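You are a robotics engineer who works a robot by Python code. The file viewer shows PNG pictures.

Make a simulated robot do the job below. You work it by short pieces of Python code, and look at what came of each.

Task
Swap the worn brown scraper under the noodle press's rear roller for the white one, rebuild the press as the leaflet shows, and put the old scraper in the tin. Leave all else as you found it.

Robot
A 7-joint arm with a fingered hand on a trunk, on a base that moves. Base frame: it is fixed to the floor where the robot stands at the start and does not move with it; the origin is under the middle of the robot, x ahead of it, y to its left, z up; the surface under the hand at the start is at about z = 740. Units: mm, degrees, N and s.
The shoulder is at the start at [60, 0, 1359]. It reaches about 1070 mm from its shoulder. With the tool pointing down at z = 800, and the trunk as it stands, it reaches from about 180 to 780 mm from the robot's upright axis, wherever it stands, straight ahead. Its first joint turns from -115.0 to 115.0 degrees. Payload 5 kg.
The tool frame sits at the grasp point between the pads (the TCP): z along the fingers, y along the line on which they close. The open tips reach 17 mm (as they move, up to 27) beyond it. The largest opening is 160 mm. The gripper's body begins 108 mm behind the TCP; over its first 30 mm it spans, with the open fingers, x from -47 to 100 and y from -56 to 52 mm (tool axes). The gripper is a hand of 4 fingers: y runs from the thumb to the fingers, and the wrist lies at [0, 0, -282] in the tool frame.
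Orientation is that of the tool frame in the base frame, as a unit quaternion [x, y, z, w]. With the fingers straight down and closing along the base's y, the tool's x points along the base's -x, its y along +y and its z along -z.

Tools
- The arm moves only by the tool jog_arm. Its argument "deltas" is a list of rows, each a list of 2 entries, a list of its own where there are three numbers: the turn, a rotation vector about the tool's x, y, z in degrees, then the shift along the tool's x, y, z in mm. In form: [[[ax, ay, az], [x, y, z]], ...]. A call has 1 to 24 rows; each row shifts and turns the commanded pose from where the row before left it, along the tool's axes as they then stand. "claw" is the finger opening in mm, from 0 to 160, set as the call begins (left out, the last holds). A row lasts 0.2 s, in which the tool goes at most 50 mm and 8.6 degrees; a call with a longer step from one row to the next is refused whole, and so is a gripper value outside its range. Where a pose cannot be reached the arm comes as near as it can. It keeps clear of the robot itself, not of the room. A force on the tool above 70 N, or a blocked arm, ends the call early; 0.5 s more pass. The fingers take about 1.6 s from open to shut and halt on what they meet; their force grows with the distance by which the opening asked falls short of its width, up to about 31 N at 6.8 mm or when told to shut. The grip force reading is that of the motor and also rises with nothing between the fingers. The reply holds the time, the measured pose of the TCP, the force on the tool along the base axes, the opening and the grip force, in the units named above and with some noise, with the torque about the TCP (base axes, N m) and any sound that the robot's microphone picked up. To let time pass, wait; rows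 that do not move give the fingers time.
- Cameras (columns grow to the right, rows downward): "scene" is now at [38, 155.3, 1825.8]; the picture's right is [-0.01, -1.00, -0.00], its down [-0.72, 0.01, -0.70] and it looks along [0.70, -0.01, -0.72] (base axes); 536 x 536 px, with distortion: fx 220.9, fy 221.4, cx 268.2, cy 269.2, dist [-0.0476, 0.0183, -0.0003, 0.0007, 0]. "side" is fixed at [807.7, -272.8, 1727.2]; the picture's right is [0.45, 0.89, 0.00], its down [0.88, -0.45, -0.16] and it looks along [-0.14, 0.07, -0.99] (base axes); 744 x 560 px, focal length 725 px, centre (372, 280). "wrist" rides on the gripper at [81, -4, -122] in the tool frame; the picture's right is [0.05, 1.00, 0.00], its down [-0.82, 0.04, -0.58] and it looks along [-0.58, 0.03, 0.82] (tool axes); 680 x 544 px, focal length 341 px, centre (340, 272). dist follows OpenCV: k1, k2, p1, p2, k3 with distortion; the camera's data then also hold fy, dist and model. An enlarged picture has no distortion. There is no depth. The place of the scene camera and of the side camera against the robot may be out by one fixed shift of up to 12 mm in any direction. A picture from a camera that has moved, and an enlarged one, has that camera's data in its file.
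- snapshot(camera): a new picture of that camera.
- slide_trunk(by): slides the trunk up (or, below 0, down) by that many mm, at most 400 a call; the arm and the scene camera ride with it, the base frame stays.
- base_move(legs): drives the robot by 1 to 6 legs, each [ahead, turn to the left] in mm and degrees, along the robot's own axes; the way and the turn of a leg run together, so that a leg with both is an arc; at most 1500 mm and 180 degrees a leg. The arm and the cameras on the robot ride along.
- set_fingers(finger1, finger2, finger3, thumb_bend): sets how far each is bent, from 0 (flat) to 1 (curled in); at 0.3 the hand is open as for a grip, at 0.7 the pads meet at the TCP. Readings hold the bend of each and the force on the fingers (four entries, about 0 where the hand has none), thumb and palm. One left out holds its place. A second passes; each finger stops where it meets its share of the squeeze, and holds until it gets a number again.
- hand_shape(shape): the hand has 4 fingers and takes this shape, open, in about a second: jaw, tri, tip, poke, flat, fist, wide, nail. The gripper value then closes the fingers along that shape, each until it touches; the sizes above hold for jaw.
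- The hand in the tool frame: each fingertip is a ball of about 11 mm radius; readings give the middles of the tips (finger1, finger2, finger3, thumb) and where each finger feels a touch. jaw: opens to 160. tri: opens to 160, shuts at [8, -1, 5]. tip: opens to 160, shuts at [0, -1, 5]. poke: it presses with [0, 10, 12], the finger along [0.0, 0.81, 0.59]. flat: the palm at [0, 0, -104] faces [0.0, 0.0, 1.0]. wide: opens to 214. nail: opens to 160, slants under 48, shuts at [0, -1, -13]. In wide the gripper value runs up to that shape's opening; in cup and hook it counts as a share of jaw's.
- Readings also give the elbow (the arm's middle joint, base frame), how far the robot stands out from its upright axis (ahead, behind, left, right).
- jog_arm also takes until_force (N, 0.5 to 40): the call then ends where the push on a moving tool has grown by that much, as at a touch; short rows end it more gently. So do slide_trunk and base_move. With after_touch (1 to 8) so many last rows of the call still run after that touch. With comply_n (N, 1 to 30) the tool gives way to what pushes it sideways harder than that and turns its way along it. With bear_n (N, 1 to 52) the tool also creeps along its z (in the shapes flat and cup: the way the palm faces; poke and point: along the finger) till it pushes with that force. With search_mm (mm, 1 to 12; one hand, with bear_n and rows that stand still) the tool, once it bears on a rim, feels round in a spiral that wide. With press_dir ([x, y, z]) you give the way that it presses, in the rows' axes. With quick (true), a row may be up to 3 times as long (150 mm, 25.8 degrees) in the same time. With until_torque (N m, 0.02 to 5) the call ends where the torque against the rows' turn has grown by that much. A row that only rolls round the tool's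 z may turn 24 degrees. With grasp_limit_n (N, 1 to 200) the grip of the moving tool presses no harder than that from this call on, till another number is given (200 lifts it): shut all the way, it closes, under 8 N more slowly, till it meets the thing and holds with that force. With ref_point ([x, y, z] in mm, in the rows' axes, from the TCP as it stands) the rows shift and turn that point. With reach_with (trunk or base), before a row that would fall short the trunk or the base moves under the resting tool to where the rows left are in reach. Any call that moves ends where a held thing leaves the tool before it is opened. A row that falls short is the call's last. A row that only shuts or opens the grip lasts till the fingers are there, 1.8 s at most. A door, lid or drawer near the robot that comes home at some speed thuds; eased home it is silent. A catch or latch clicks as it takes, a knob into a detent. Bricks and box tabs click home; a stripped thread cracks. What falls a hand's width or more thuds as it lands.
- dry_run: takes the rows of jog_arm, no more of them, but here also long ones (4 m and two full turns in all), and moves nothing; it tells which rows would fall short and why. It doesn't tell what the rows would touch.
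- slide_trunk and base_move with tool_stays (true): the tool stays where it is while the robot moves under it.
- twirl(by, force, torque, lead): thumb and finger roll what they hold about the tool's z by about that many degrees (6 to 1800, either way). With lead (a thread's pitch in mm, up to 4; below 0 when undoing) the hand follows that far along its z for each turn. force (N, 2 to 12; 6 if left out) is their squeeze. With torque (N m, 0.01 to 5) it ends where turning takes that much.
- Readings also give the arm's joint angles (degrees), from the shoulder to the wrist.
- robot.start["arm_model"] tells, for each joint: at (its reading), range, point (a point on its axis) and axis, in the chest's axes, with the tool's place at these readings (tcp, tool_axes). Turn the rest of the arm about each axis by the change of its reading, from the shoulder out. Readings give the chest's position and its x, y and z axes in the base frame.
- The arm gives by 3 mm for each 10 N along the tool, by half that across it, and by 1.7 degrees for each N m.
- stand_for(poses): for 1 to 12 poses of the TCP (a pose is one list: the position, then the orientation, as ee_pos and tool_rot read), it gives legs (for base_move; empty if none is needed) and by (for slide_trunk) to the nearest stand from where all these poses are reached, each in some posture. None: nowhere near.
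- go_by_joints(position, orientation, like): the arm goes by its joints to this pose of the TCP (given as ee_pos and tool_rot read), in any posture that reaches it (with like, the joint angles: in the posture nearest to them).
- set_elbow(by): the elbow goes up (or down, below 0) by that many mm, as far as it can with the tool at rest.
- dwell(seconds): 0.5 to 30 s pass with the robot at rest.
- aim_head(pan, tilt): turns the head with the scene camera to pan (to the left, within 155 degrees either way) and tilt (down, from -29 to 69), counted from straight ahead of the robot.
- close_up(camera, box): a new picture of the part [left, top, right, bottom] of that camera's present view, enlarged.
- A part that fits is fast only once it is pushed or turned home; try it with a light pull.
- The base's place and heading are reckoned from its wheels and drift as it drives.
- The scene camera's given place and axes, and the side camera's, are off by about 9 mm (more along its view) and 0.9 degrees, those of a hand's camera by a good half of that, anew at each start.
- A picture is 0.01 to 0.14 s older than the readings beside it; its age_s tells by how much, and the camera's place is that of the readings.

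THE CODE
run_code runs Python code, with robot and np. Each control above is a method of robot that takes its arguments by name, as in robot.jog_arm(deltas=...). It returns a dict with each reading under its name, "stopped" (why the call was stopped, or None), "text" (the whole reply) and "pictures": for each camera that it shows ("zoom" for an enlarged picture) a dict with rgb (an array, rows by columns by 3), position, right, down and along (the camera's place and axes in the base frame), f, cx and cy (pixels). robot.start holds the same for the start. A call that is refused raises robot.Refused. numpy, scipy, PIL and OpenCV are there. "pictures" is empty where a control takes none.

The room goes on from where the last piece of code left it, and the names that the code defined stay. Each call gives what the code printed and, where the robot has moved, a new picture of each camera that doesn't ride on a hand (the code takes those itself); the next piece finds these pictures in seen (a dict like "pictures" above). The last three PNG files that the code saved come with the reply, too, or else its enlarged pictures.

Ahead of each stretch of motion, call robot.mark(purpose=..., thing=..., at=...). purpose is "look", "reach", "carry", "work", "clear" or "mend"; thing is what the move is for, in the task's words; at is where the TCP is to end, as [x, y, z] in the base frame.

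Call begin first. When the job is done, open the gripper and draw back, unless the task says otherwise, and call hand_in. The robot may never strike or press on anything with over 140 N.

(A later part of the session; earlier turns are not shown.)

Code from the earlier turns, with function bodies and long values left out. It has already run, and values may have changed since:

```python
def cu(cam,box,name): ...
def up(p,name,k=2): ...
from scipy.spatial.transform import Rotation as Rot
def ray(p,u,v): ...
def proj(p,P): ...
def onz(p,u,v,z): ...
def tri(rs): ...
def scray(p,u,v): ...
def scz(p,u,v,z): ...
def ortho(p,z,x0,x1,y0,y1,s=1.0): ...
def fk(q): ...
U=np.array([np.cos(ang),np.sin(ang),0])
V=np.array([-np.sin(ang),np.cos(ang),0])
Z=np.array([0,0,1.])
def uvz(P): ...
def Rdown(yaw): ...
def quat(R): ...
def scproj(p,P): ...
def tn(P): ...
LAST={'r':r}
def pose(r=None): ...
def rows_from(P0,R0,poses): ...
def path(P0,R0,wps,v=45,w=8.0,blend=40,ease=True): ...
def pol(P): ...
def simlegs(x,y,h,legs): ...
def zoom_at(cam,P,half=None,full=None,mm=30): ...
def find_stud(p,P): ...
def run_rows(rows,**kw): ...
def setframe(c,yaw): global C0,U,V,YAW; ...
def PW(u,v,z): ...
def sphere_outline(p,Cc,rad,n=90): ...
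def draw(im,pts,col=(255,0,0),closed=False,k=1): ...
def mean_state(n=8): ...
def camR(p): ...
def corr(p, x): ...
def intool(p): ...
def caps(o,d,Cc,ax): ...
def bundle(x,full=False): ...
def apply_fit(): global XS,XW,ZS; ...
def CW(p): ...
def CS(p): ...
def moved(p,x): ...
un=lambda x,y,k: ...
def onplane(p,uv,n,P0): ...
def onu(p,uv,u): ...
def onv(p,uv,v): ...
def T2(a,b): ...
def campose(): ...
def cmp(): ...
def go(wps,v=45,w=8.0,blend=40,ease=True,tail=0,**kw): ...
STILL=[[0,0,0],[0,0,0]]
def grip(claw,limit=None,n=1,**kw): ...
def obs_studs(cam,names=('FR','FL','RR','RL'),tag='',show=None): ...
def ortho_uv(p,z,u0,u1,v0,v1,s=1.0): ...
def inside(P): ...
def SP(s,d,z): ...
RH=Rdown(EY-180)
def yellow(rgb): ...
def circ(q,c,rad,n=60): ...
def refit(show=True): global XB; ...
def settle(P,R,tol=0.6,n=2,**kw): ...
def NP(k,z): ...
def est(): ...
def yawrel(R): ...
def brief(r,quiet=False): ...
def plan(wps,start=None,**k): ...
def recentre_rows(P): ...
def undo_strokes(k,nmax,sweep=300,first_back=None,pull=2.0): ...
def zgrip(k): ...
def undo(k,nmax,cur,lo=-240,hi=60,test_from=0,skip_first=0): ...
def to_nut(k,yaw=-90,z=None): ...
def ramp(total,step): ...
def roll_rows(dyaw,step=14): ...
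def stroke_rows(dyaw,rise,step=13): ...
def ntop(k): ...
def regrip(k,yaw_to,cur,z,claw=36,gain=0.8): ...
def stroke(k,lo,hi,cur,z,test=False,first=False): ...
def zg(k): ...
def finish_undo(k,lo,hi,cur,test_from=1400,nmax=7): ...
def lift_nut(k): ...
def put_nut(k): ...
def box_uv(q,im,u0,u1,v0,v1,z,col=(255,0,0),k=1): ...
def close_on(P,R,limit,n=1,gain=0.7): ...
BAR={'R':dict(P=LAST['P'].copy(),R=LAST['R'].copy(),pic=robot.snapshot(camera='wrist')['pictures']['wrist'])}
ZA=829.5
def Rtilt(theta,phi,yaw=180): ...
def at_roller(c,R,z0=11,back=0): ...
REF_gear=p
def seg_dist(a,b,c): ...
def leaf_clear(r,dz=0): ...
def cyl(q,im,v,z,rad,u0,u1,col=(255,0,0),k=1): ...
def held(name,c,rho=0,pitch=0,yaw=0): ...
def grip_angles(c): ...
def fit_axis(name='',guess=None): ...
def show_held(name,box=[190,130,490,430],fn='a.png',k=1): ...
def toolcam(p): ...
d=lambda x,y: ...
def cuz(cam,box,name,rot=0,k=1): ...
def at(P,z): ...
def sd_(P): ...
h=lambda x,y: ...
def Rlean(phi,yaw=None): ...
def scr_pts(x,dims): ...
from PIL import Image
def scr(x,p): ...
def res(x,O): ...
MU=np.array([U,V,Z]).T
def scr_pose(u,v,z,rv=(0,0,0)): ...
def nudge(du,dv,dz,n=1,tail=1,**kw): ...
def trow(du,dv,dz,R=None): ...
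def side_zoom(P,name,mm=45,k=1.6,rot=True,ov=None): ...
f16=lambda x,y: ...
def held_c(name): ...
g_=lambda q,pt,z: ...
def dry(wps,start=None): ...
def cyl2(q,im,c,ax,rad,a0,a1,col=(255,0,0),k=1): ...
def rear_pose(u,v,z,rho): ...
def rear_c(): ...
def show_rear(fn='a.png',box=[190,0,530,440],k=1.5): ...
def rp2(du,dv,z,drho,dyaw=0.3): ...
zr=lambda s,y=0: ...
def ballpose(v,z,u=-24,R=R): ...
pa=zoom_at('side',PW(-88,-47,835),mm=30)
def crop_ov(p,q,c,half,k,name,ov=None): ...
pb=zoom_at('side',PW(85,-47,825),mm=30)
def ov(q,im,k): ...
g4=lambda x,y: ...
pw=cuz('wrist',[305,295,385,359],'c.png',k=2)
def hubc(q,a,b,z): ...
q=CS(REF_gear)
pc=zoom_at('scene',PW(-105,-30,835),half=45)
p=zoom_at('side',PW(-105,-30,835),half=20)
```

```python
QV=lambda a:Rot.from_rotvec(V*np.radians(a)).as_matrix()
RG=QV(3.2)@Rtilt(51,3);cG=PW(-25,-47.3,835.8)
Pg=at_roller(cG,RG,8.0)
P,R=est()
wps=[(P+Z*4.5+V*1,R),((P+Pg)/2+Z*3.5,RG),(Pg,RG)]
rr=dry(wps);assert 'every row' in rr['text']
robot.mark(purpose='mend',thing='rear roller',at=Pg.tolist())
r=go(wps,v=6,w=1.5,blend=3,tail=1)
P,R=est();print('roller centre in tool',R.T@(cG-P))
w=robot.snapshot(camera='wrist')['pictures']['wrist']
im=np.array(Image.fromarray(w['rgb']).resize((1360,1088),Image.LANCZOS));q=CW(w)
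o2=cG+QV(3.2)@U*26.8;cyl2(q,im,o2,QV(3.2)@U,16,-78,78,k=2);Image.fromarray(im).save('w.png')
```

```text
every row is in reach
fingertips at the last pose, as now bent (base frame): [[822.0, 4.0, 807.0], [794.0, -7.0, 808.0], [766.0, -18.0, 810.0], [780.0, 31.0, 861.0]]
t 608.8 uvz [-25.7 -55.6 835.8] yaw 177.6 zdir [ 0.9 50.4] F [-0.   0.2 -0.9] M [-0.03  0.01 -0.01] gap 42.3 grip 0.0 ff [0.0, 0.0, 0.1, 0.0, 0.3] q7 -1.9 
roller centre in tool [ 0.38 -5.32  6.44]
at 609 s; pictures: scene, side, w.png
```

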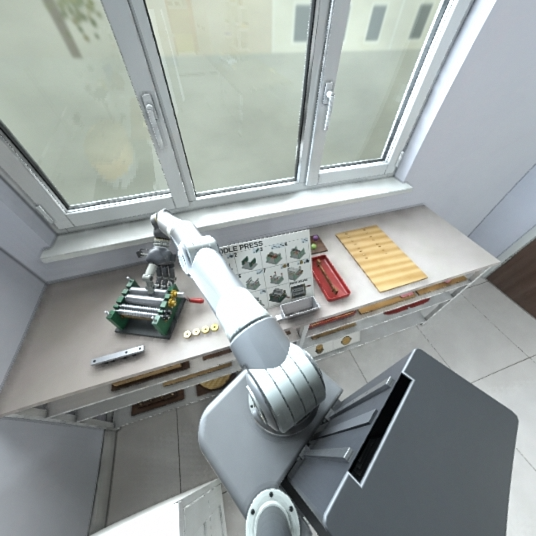

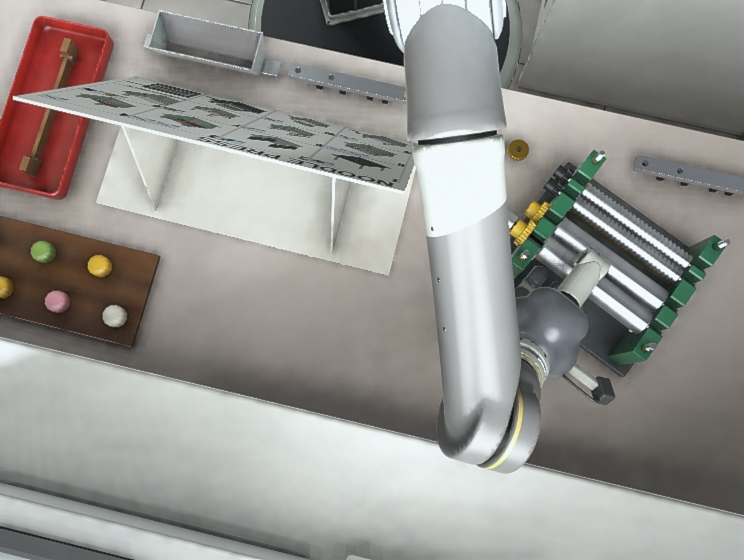

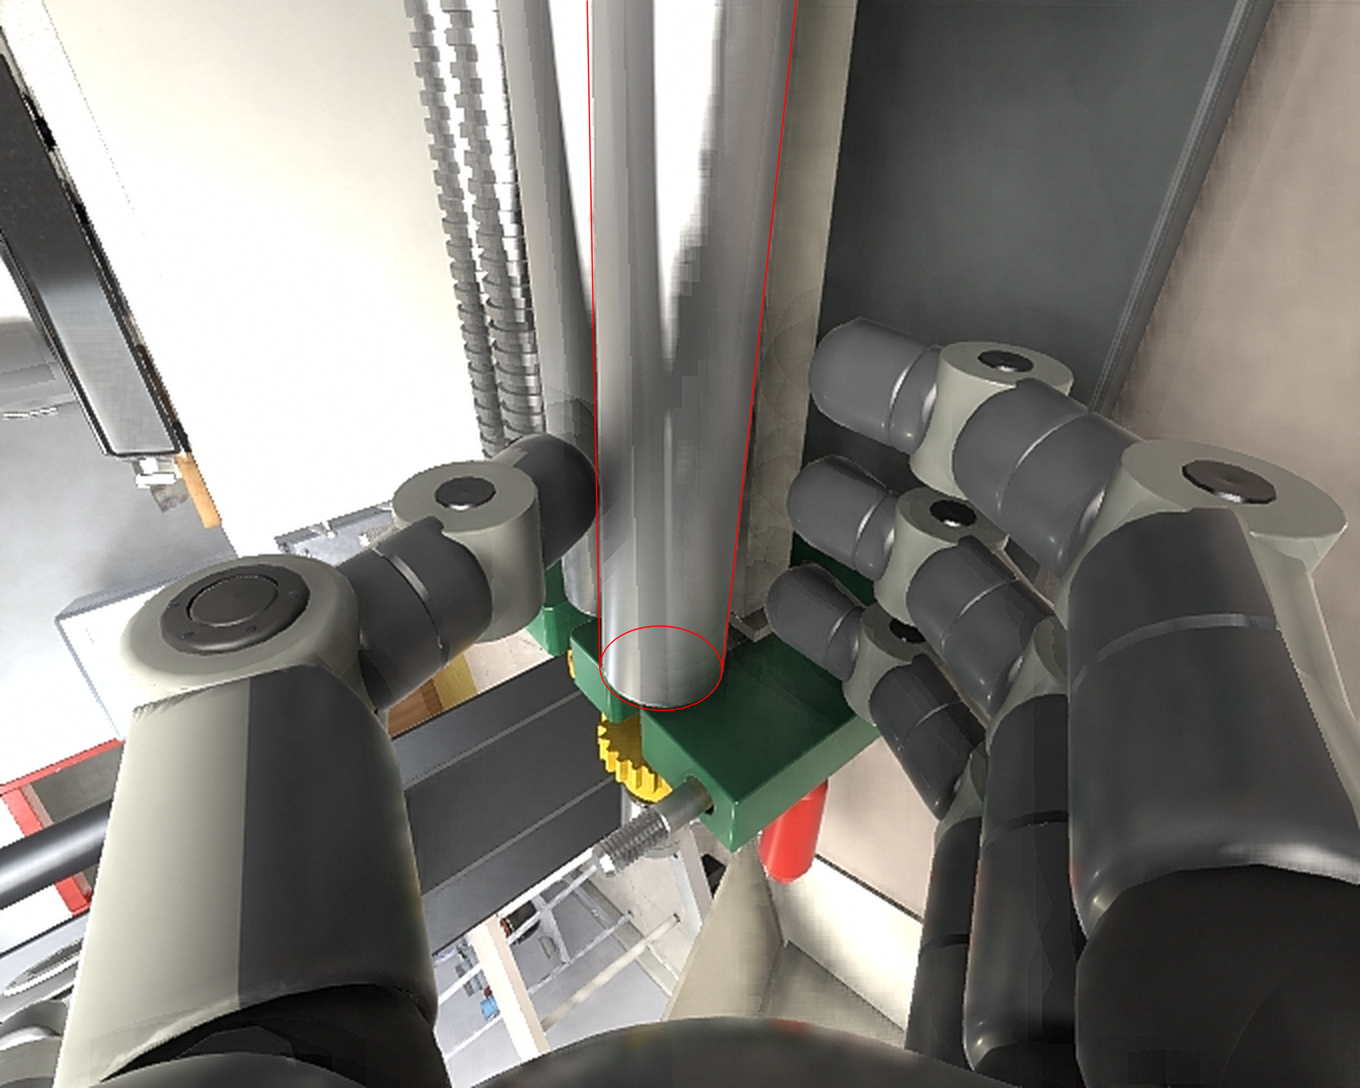

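```python
Pg=cG-RG@np.array([0,-0.8,7.8])
r=close_on(Pg,RG,31,n=6,gain=1.0);grip_angles(cG);P,R=est();print('roller centre in tool',R.T@(cG-P))
w=robot.snapshot(camera='wrist')['pictures']['wrist']
im=np.array(Image.fromarray(w['rgb']).resize((1360,1088),Image.LANCZOS));q=CW(w)
cyl2(q,im,o2,QV(3.2)@U,16,-78,78,k=2);Image.fromarray(im).save('w.png')
RR_={'c':R.T@(o2-P),'R':R.T@QV(3.2),'pic':q,'o':o2.copy(),'ax':QV(3.2)@U}
p=zoom_at('scene',PW(-100,-40,825),half=26);up(p,'b.png',2)
```

```text
t 610.3 uvz [-24.8 -53.8 841.1] yaw 177.6 zdir [ 0.8 51. ] F [0.2 0.4 0.5] M [0.01 0.03 0.03] gap 27.4 grip 31.0 ff [8.5, 9.8, 8.8, 0.0, 26.4] q7 -2.2 
   touch [[4.4, -59.1, 824.7], [-24.9, -58.5, 824.5], [-55.3, -57.1, 825.6], [-24.0, -38.5, 850.0]]
   radius 16.2 angle -137 [29.8, 14.7, 6.6]
   radius 15.9 angle -135 [0.5, 15.9, 6.8]
   radius 14.2 angle -134 [-29.9, 15.6, 6.7]
   radius 16.7 angle 58 [-0.1, -16.5, 6.3]
roller centre in tool [-0.32  0.09  8.37]
at 610 s; pictures: scene, side, w.png, b.png
```

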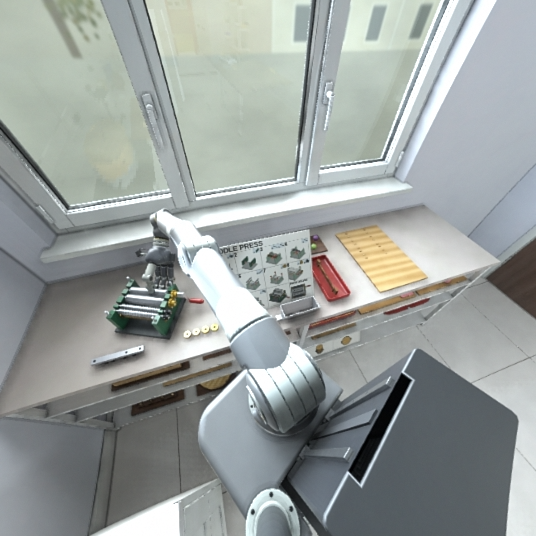

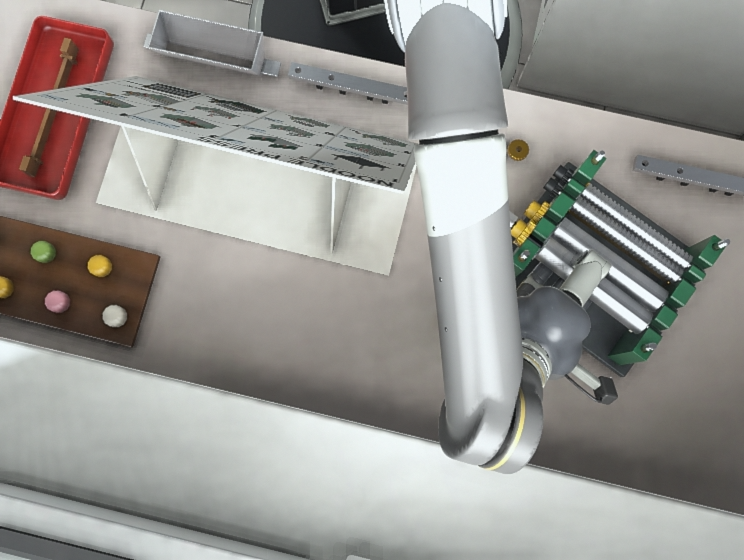

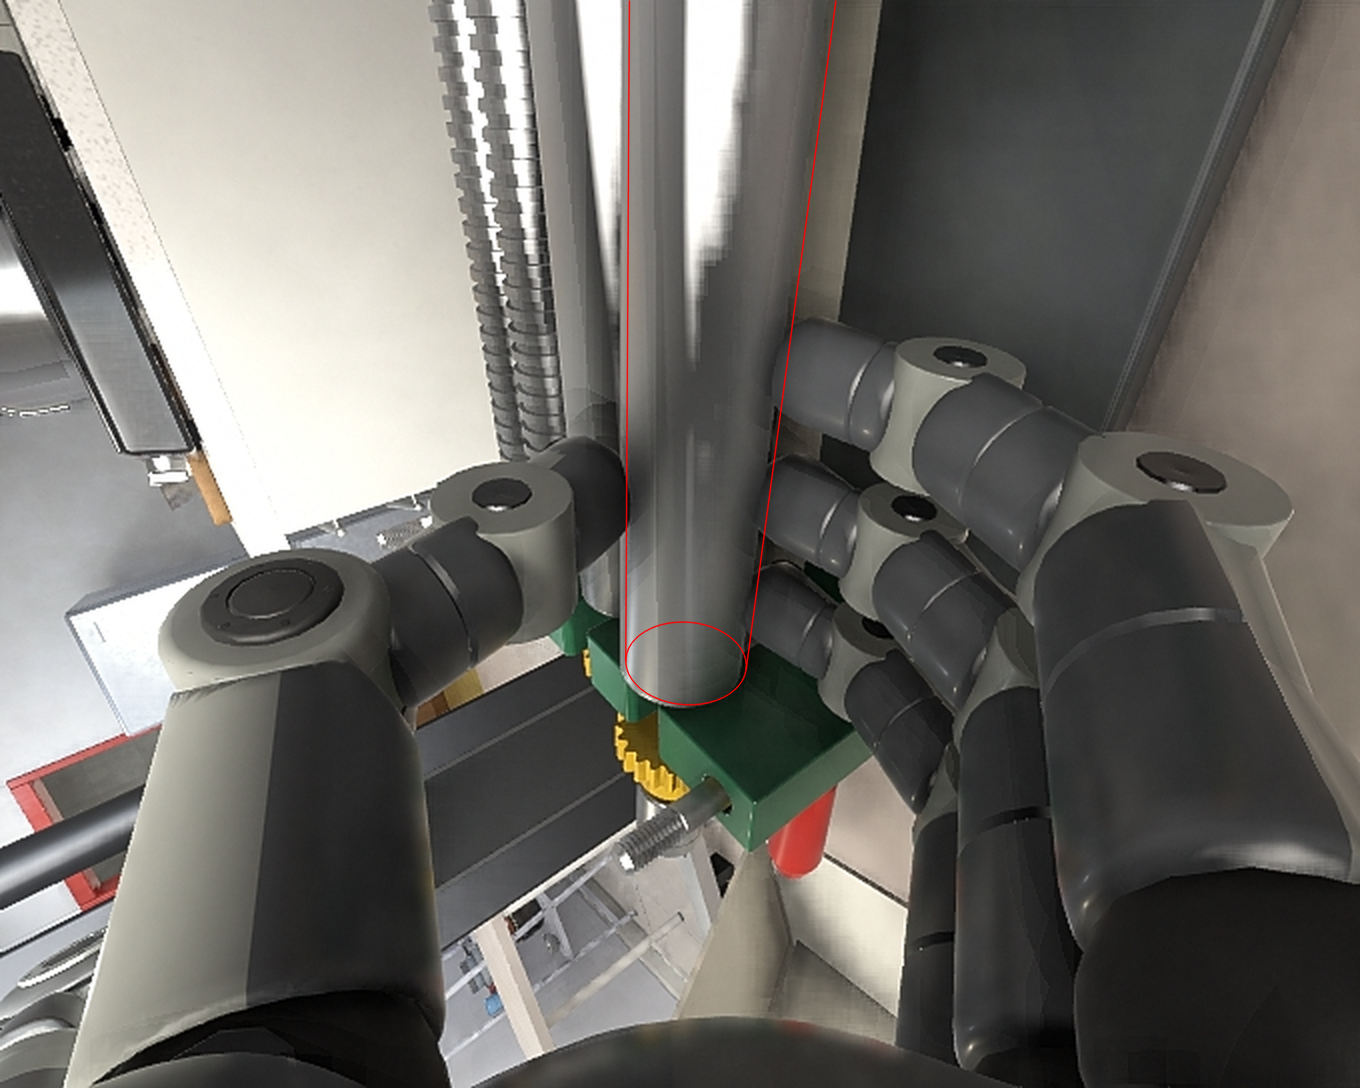

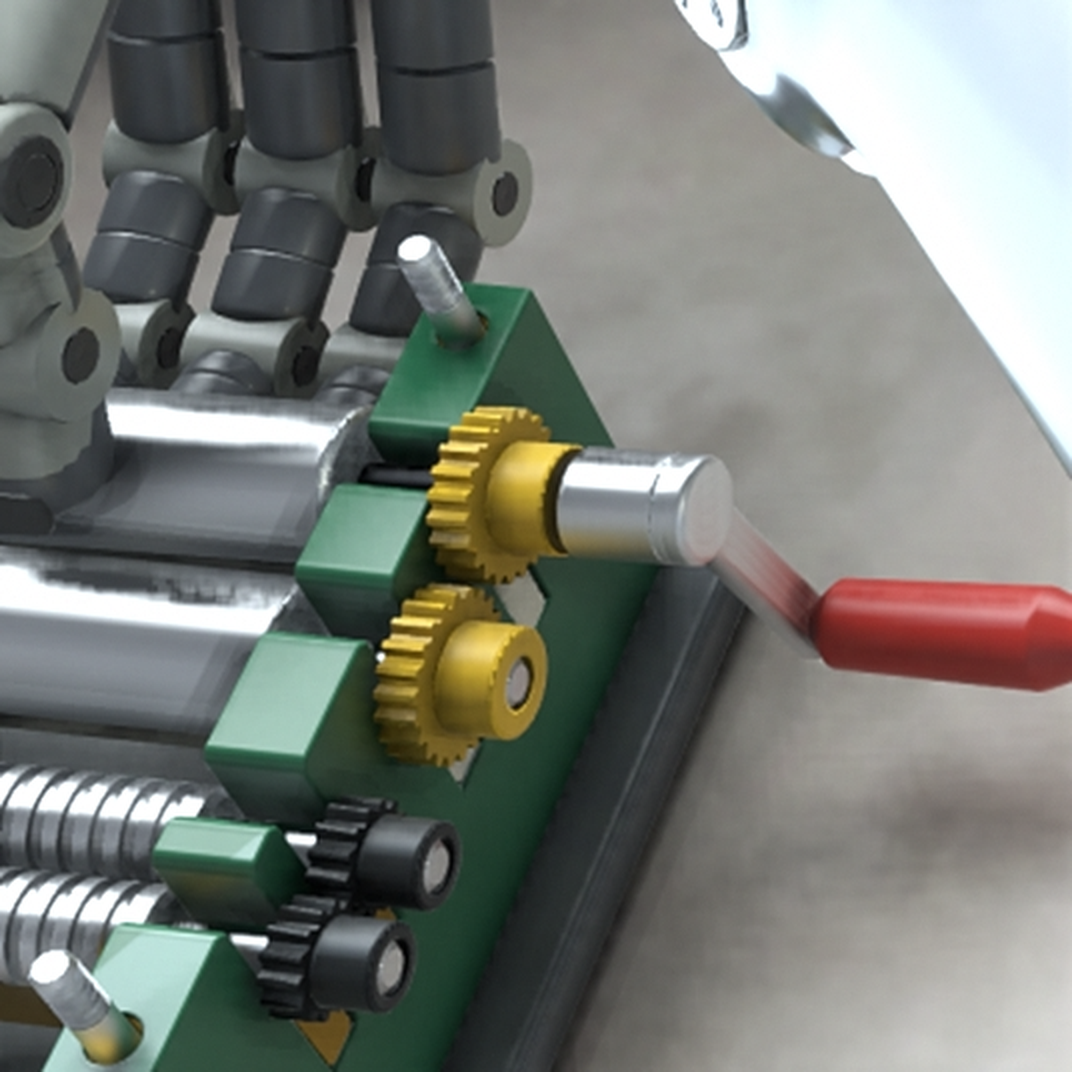

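```python
P0,R0=est();piv=PW(-77,-47.3,838.7)
def lev(a,du,dz):
    Q=QV(-a);return piv+Q@(P0-piv)+U*du+Z*dz,Q@R0
poses=[lev(0.4,0,0.8),lev(1.0,0.1,1.6),lev(1.7,0.3,2.0),lev(2.3,0.7,2.0),lev(2.3,1.2,2.0)]
r=brief(robot.jog_arm(deltas=rows_from(P0,R0,poses)+[STILL]*3))
cc,a=rear_c();print(uvz(cc),MU.T@a,r.get('touch'))
show_rear()
sa=side_zoom(PW(-100,-40,835),'sa.png',mm=45);sb=side_zoom(PW(88,-40,835),'sb.png',mm=40)
```

```text
t 612.0 uvz [-24.3 -53.4 843.2] yaw 177.6 zdir [ 2.4 50.7] F [-1.1  0.  -5.3] M [-0.02 -0.    0.02] gap 27.4 grip 31.1 ff [8.9, 10.9, 9.5, 0.0, 23.9] q7 -1.2 
[  2.54 -47.02 837.48] [ 1.   -0.   -0.01] [[29.5, 15.4, 6.3], [0.5, 15.6, 7.0], [-29.7, 16.9, 6.9], [0.4, -14.2, 5.4]]
at 612 s; pictures: scene, side, a.png, sa.png, sb.png
```

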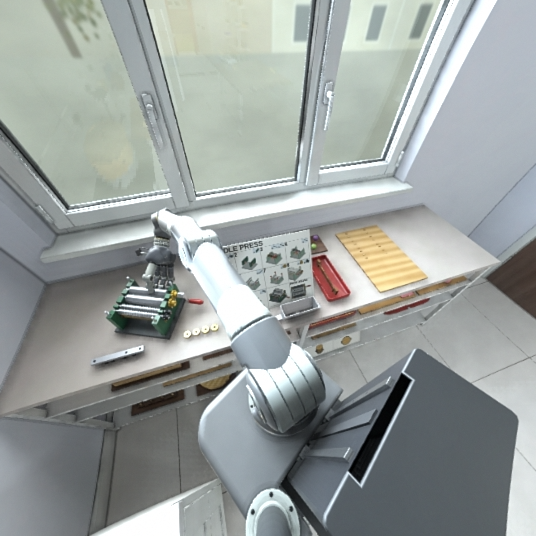

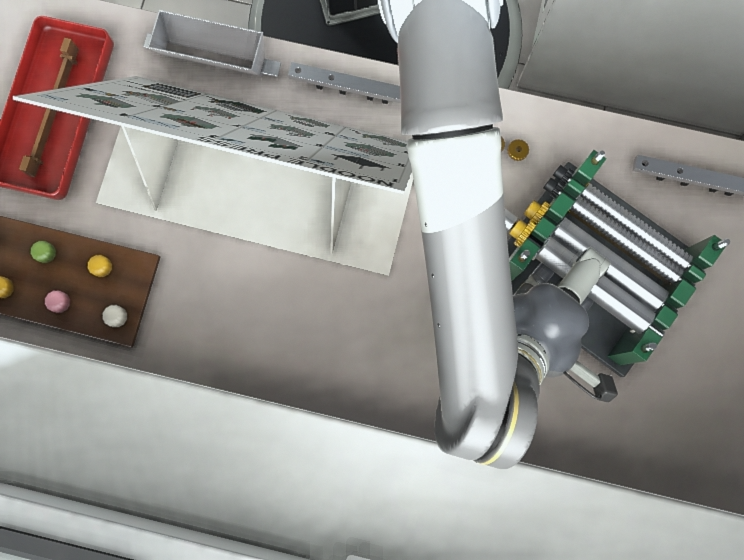

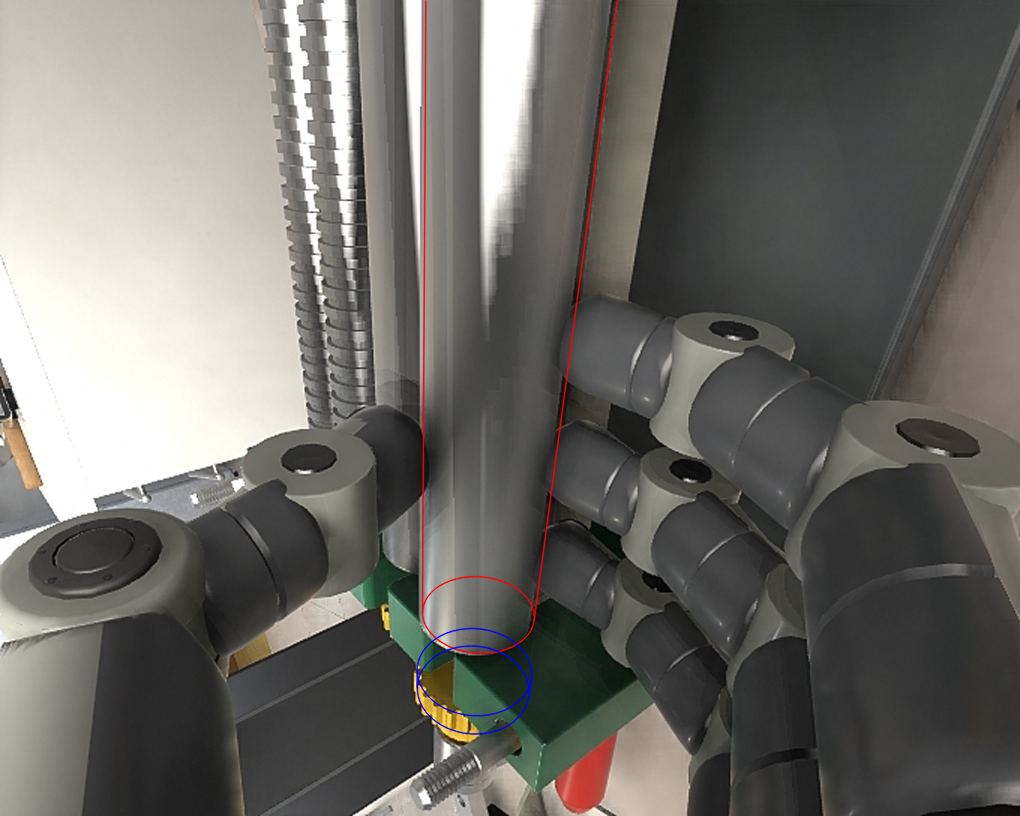

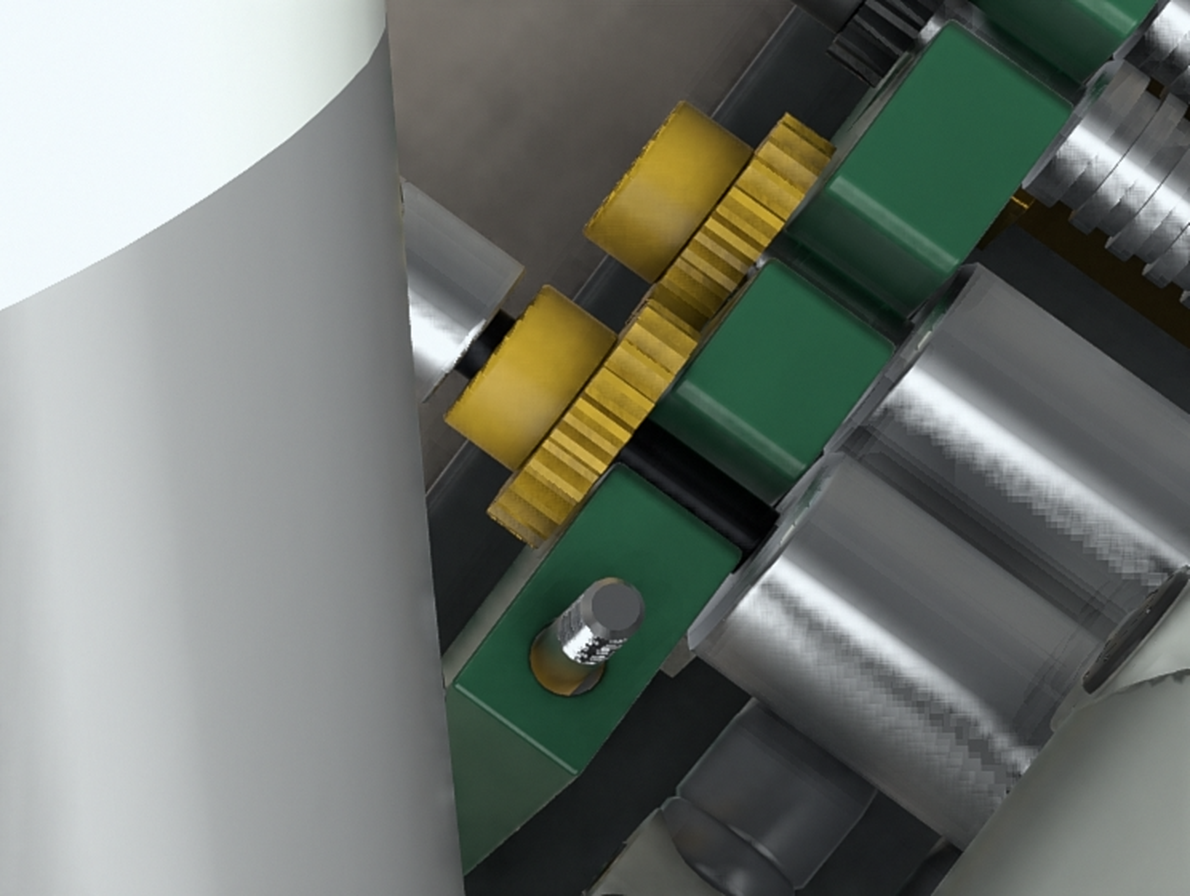

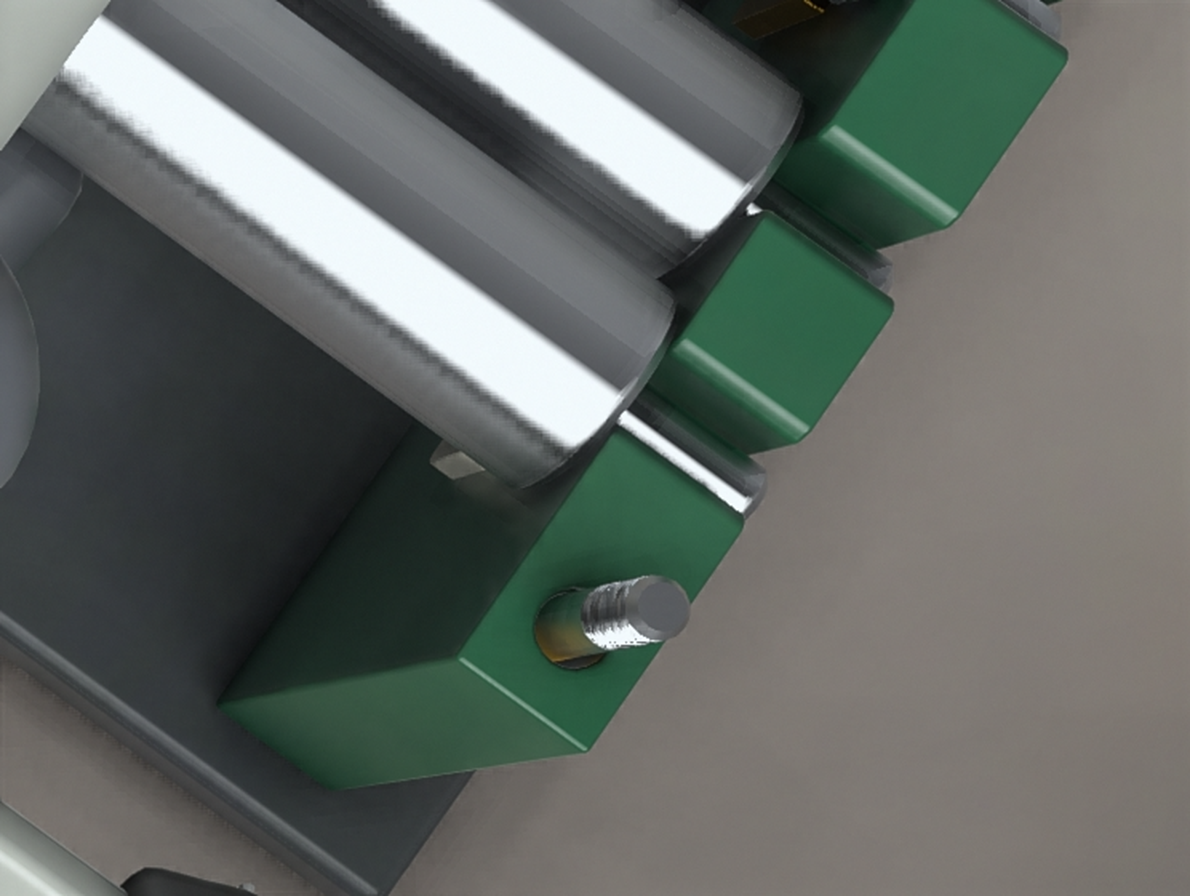

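```python
q=CS(sa);print('collar -u',np.round(uvz(onz(q,*f16(671,676),795.5)),2),'hub',hubc(q,(444,418),(548,286),840.5))
q=CS(sb);print('collar +u',np.round(uvz(onz(q,*f16(431,462),795.5)),2),np.round(uvz(onz(q,*f16(455,479),795.5)),2))
P,R=est()
rows=[trow(0.2,0,-1.2,R)]+[trow(0,0,-1.5,R)]*7
r=brief(robot.jog_arm(deltas=rows,until_force=8))
cc,a=rear_c();print(uvz(cc),MU.T@a,r.get('touch'))
show_rear()
sa=side_zoom(PW(-100,-40,835),'sa.png',mm=45);sb=side_zoom(PW(88,-40,835),'sb.png',mm=40)
```

```text
collar -u [-74.91 -56.04 795.5 ] hub (array([-120.2 ,  -47.98,  840.5 ]), 21.5)
collar +u [ 76.62 -55.78 795.5 ] [ 80.42 -55.72 795.5 ]
t 613.9 uvz [-24.3 -54.8 834.2] yaw 177.6 zdir [ 2.5 50.9] F [-2.  -0.2  4.5] M [0.02 0.   0.06] gap 27.3 grip 31.1 ff [8.3, 9.6, 9.3, 0.1, 29.8] q7 -1.7 
[  2.54 -48.35 828.58] [ 1.   -0.   -0.01] [[29.7, 15.2, 6.4], [0.3, 16.2, 7.1], [-30.2, 16.3, 7.9], [0.2, -14.4, 5.5]]
at 614 s; pictures: scene, side, a.png, sa.png, sb.png
```

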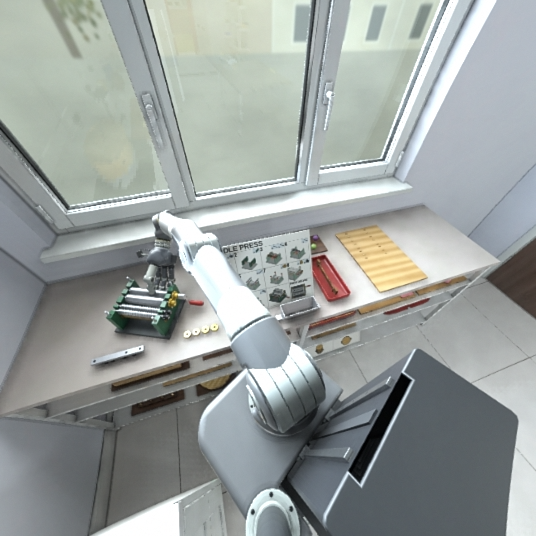

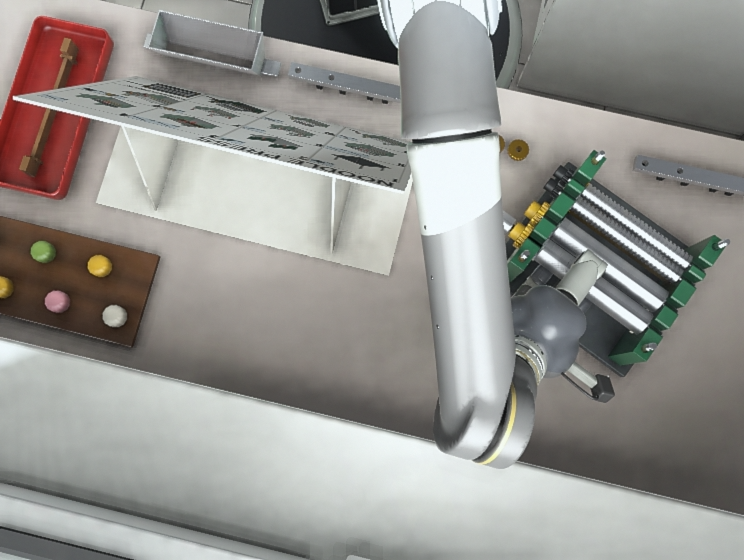

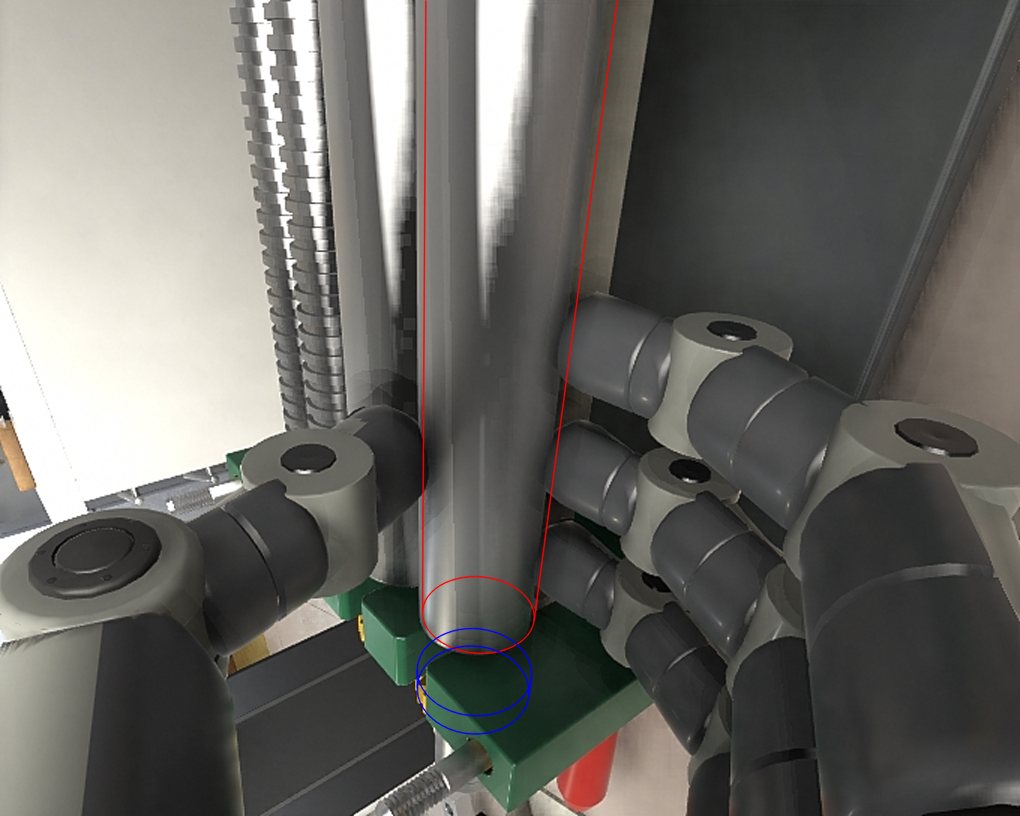

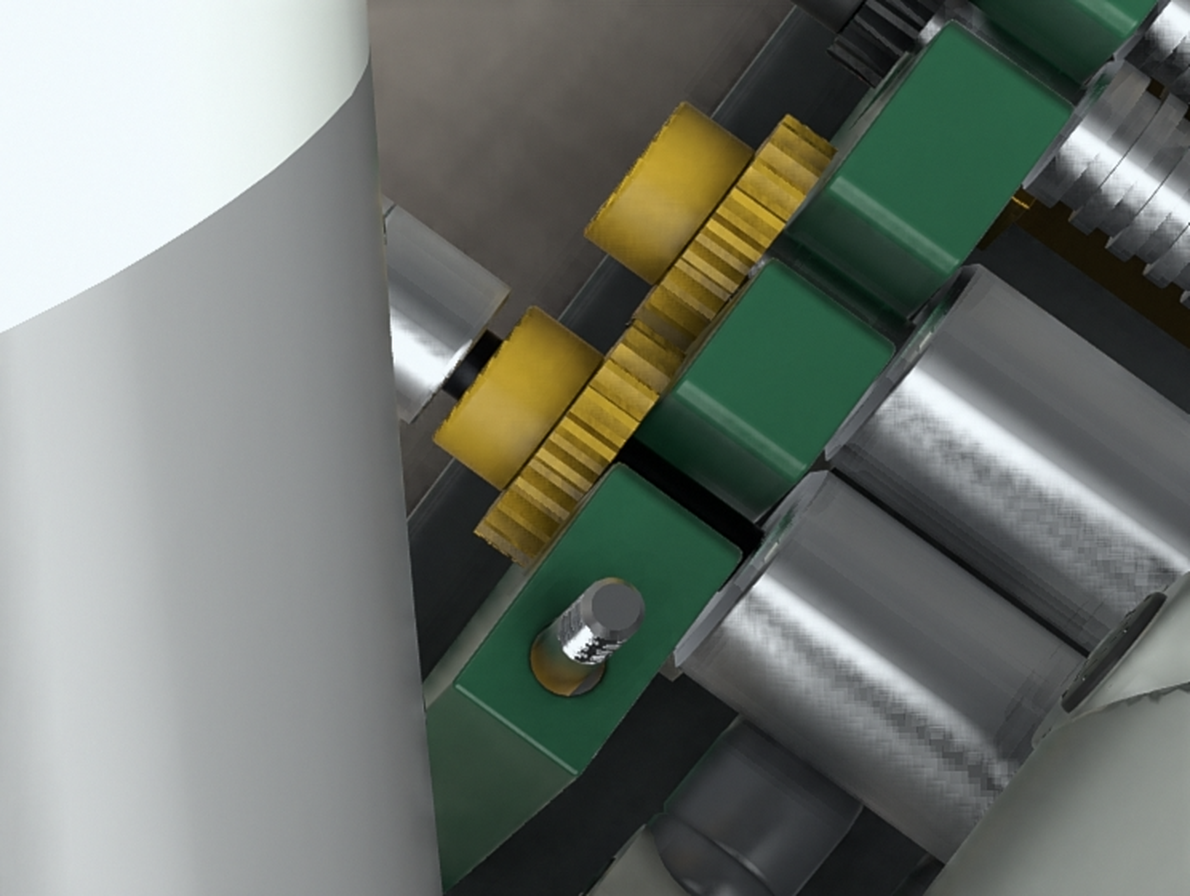

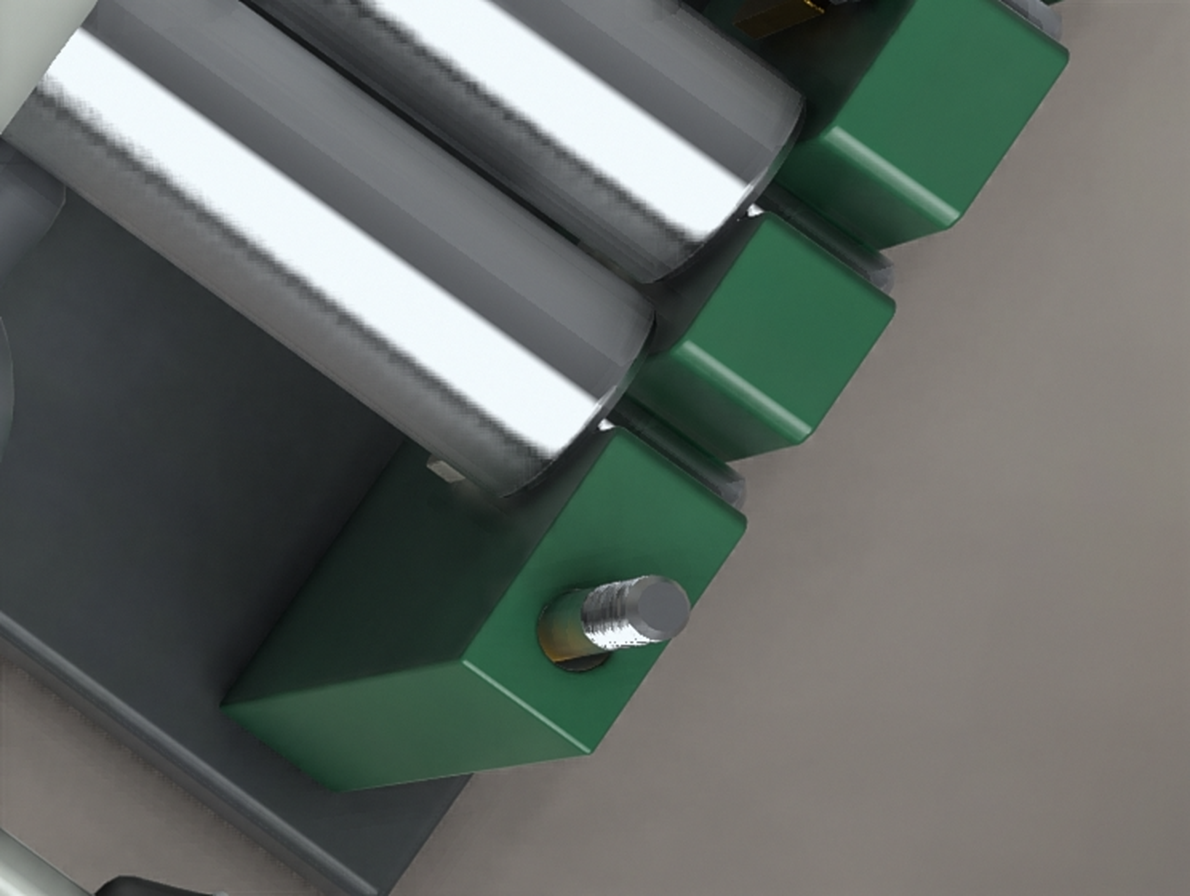

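```python
robot.mark(purpose='clear',thing='rear roller',at=(LAST['P']-LAST['R'][:,2]*18+Z*60).tolist())
r=brief(robot.jog_arm(deltas=[trow(0,0,1.0),zr(2,0.5),zr(5,0.5),zr(8)],claw=40))
P,R=est()
PL=BAR['L']['P2'];print(np.round(uvz(PL),1),yawrel(BAR['L']['R2']),np.round(uvz(BAR['R']['P2']),1),yawrel(BAR['R']['R2']))
wps=[(P+Z*35-V*2,Rtilt(43,3)),(PW(-10,-40,935),Rtilt(22,2)),(np.r_[PL[:2],935],RH),(np.r_[PL[:2],815],RH)]
rr=dry(wps)
q=CS(robot.close_up(camera='side',box=[474,172,598,265])['pictures']['zoom'])
w=robot.snapshot(camera='wrist')['pictures']['wrist']
im=np.array(Image.fromarray(w['rgb']).resize((1360,1088),Image.LANCZOS));q=CW(w)
cyl(q,im,-47.3,ZA-1,16,-76.5,79.5,k=2);Image.fromarray(im).save('w.png')
sa=side_zoom(PW(-125,-35,829),'sa.png',mm=70)
p=zoom_at('scene',PW(-100,-40,825),half=26);up(p,'b.png',2)
```

```text
t 615.2 uvz [-24.7 -66.3 843.6] yaw 177.5 zdir [ 2.5 50.7] F [-0.6  0.1 -0.3] M [-0.02  0.01 -0.02] gap 39.6 grip 0.0 ff [0.1, 0.1, 0.0, 0.0, 0.0] q7 -5.2 
[ 46.6 188.4 770.5] -155.97020090277127 [-415.4    5.6  770.7] -156.04553214934037
every row is in reach
fingertips at the last pose, as now bent (base frame): [[795.0, 263.0, 809.0], [776.0, 240.0, 808.0], [756.0, 217.0, 809.0], [728.0, 281.0, 811.0]]
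at 615 s; pictures: scene, side, w.png, sa.png, b.png
```

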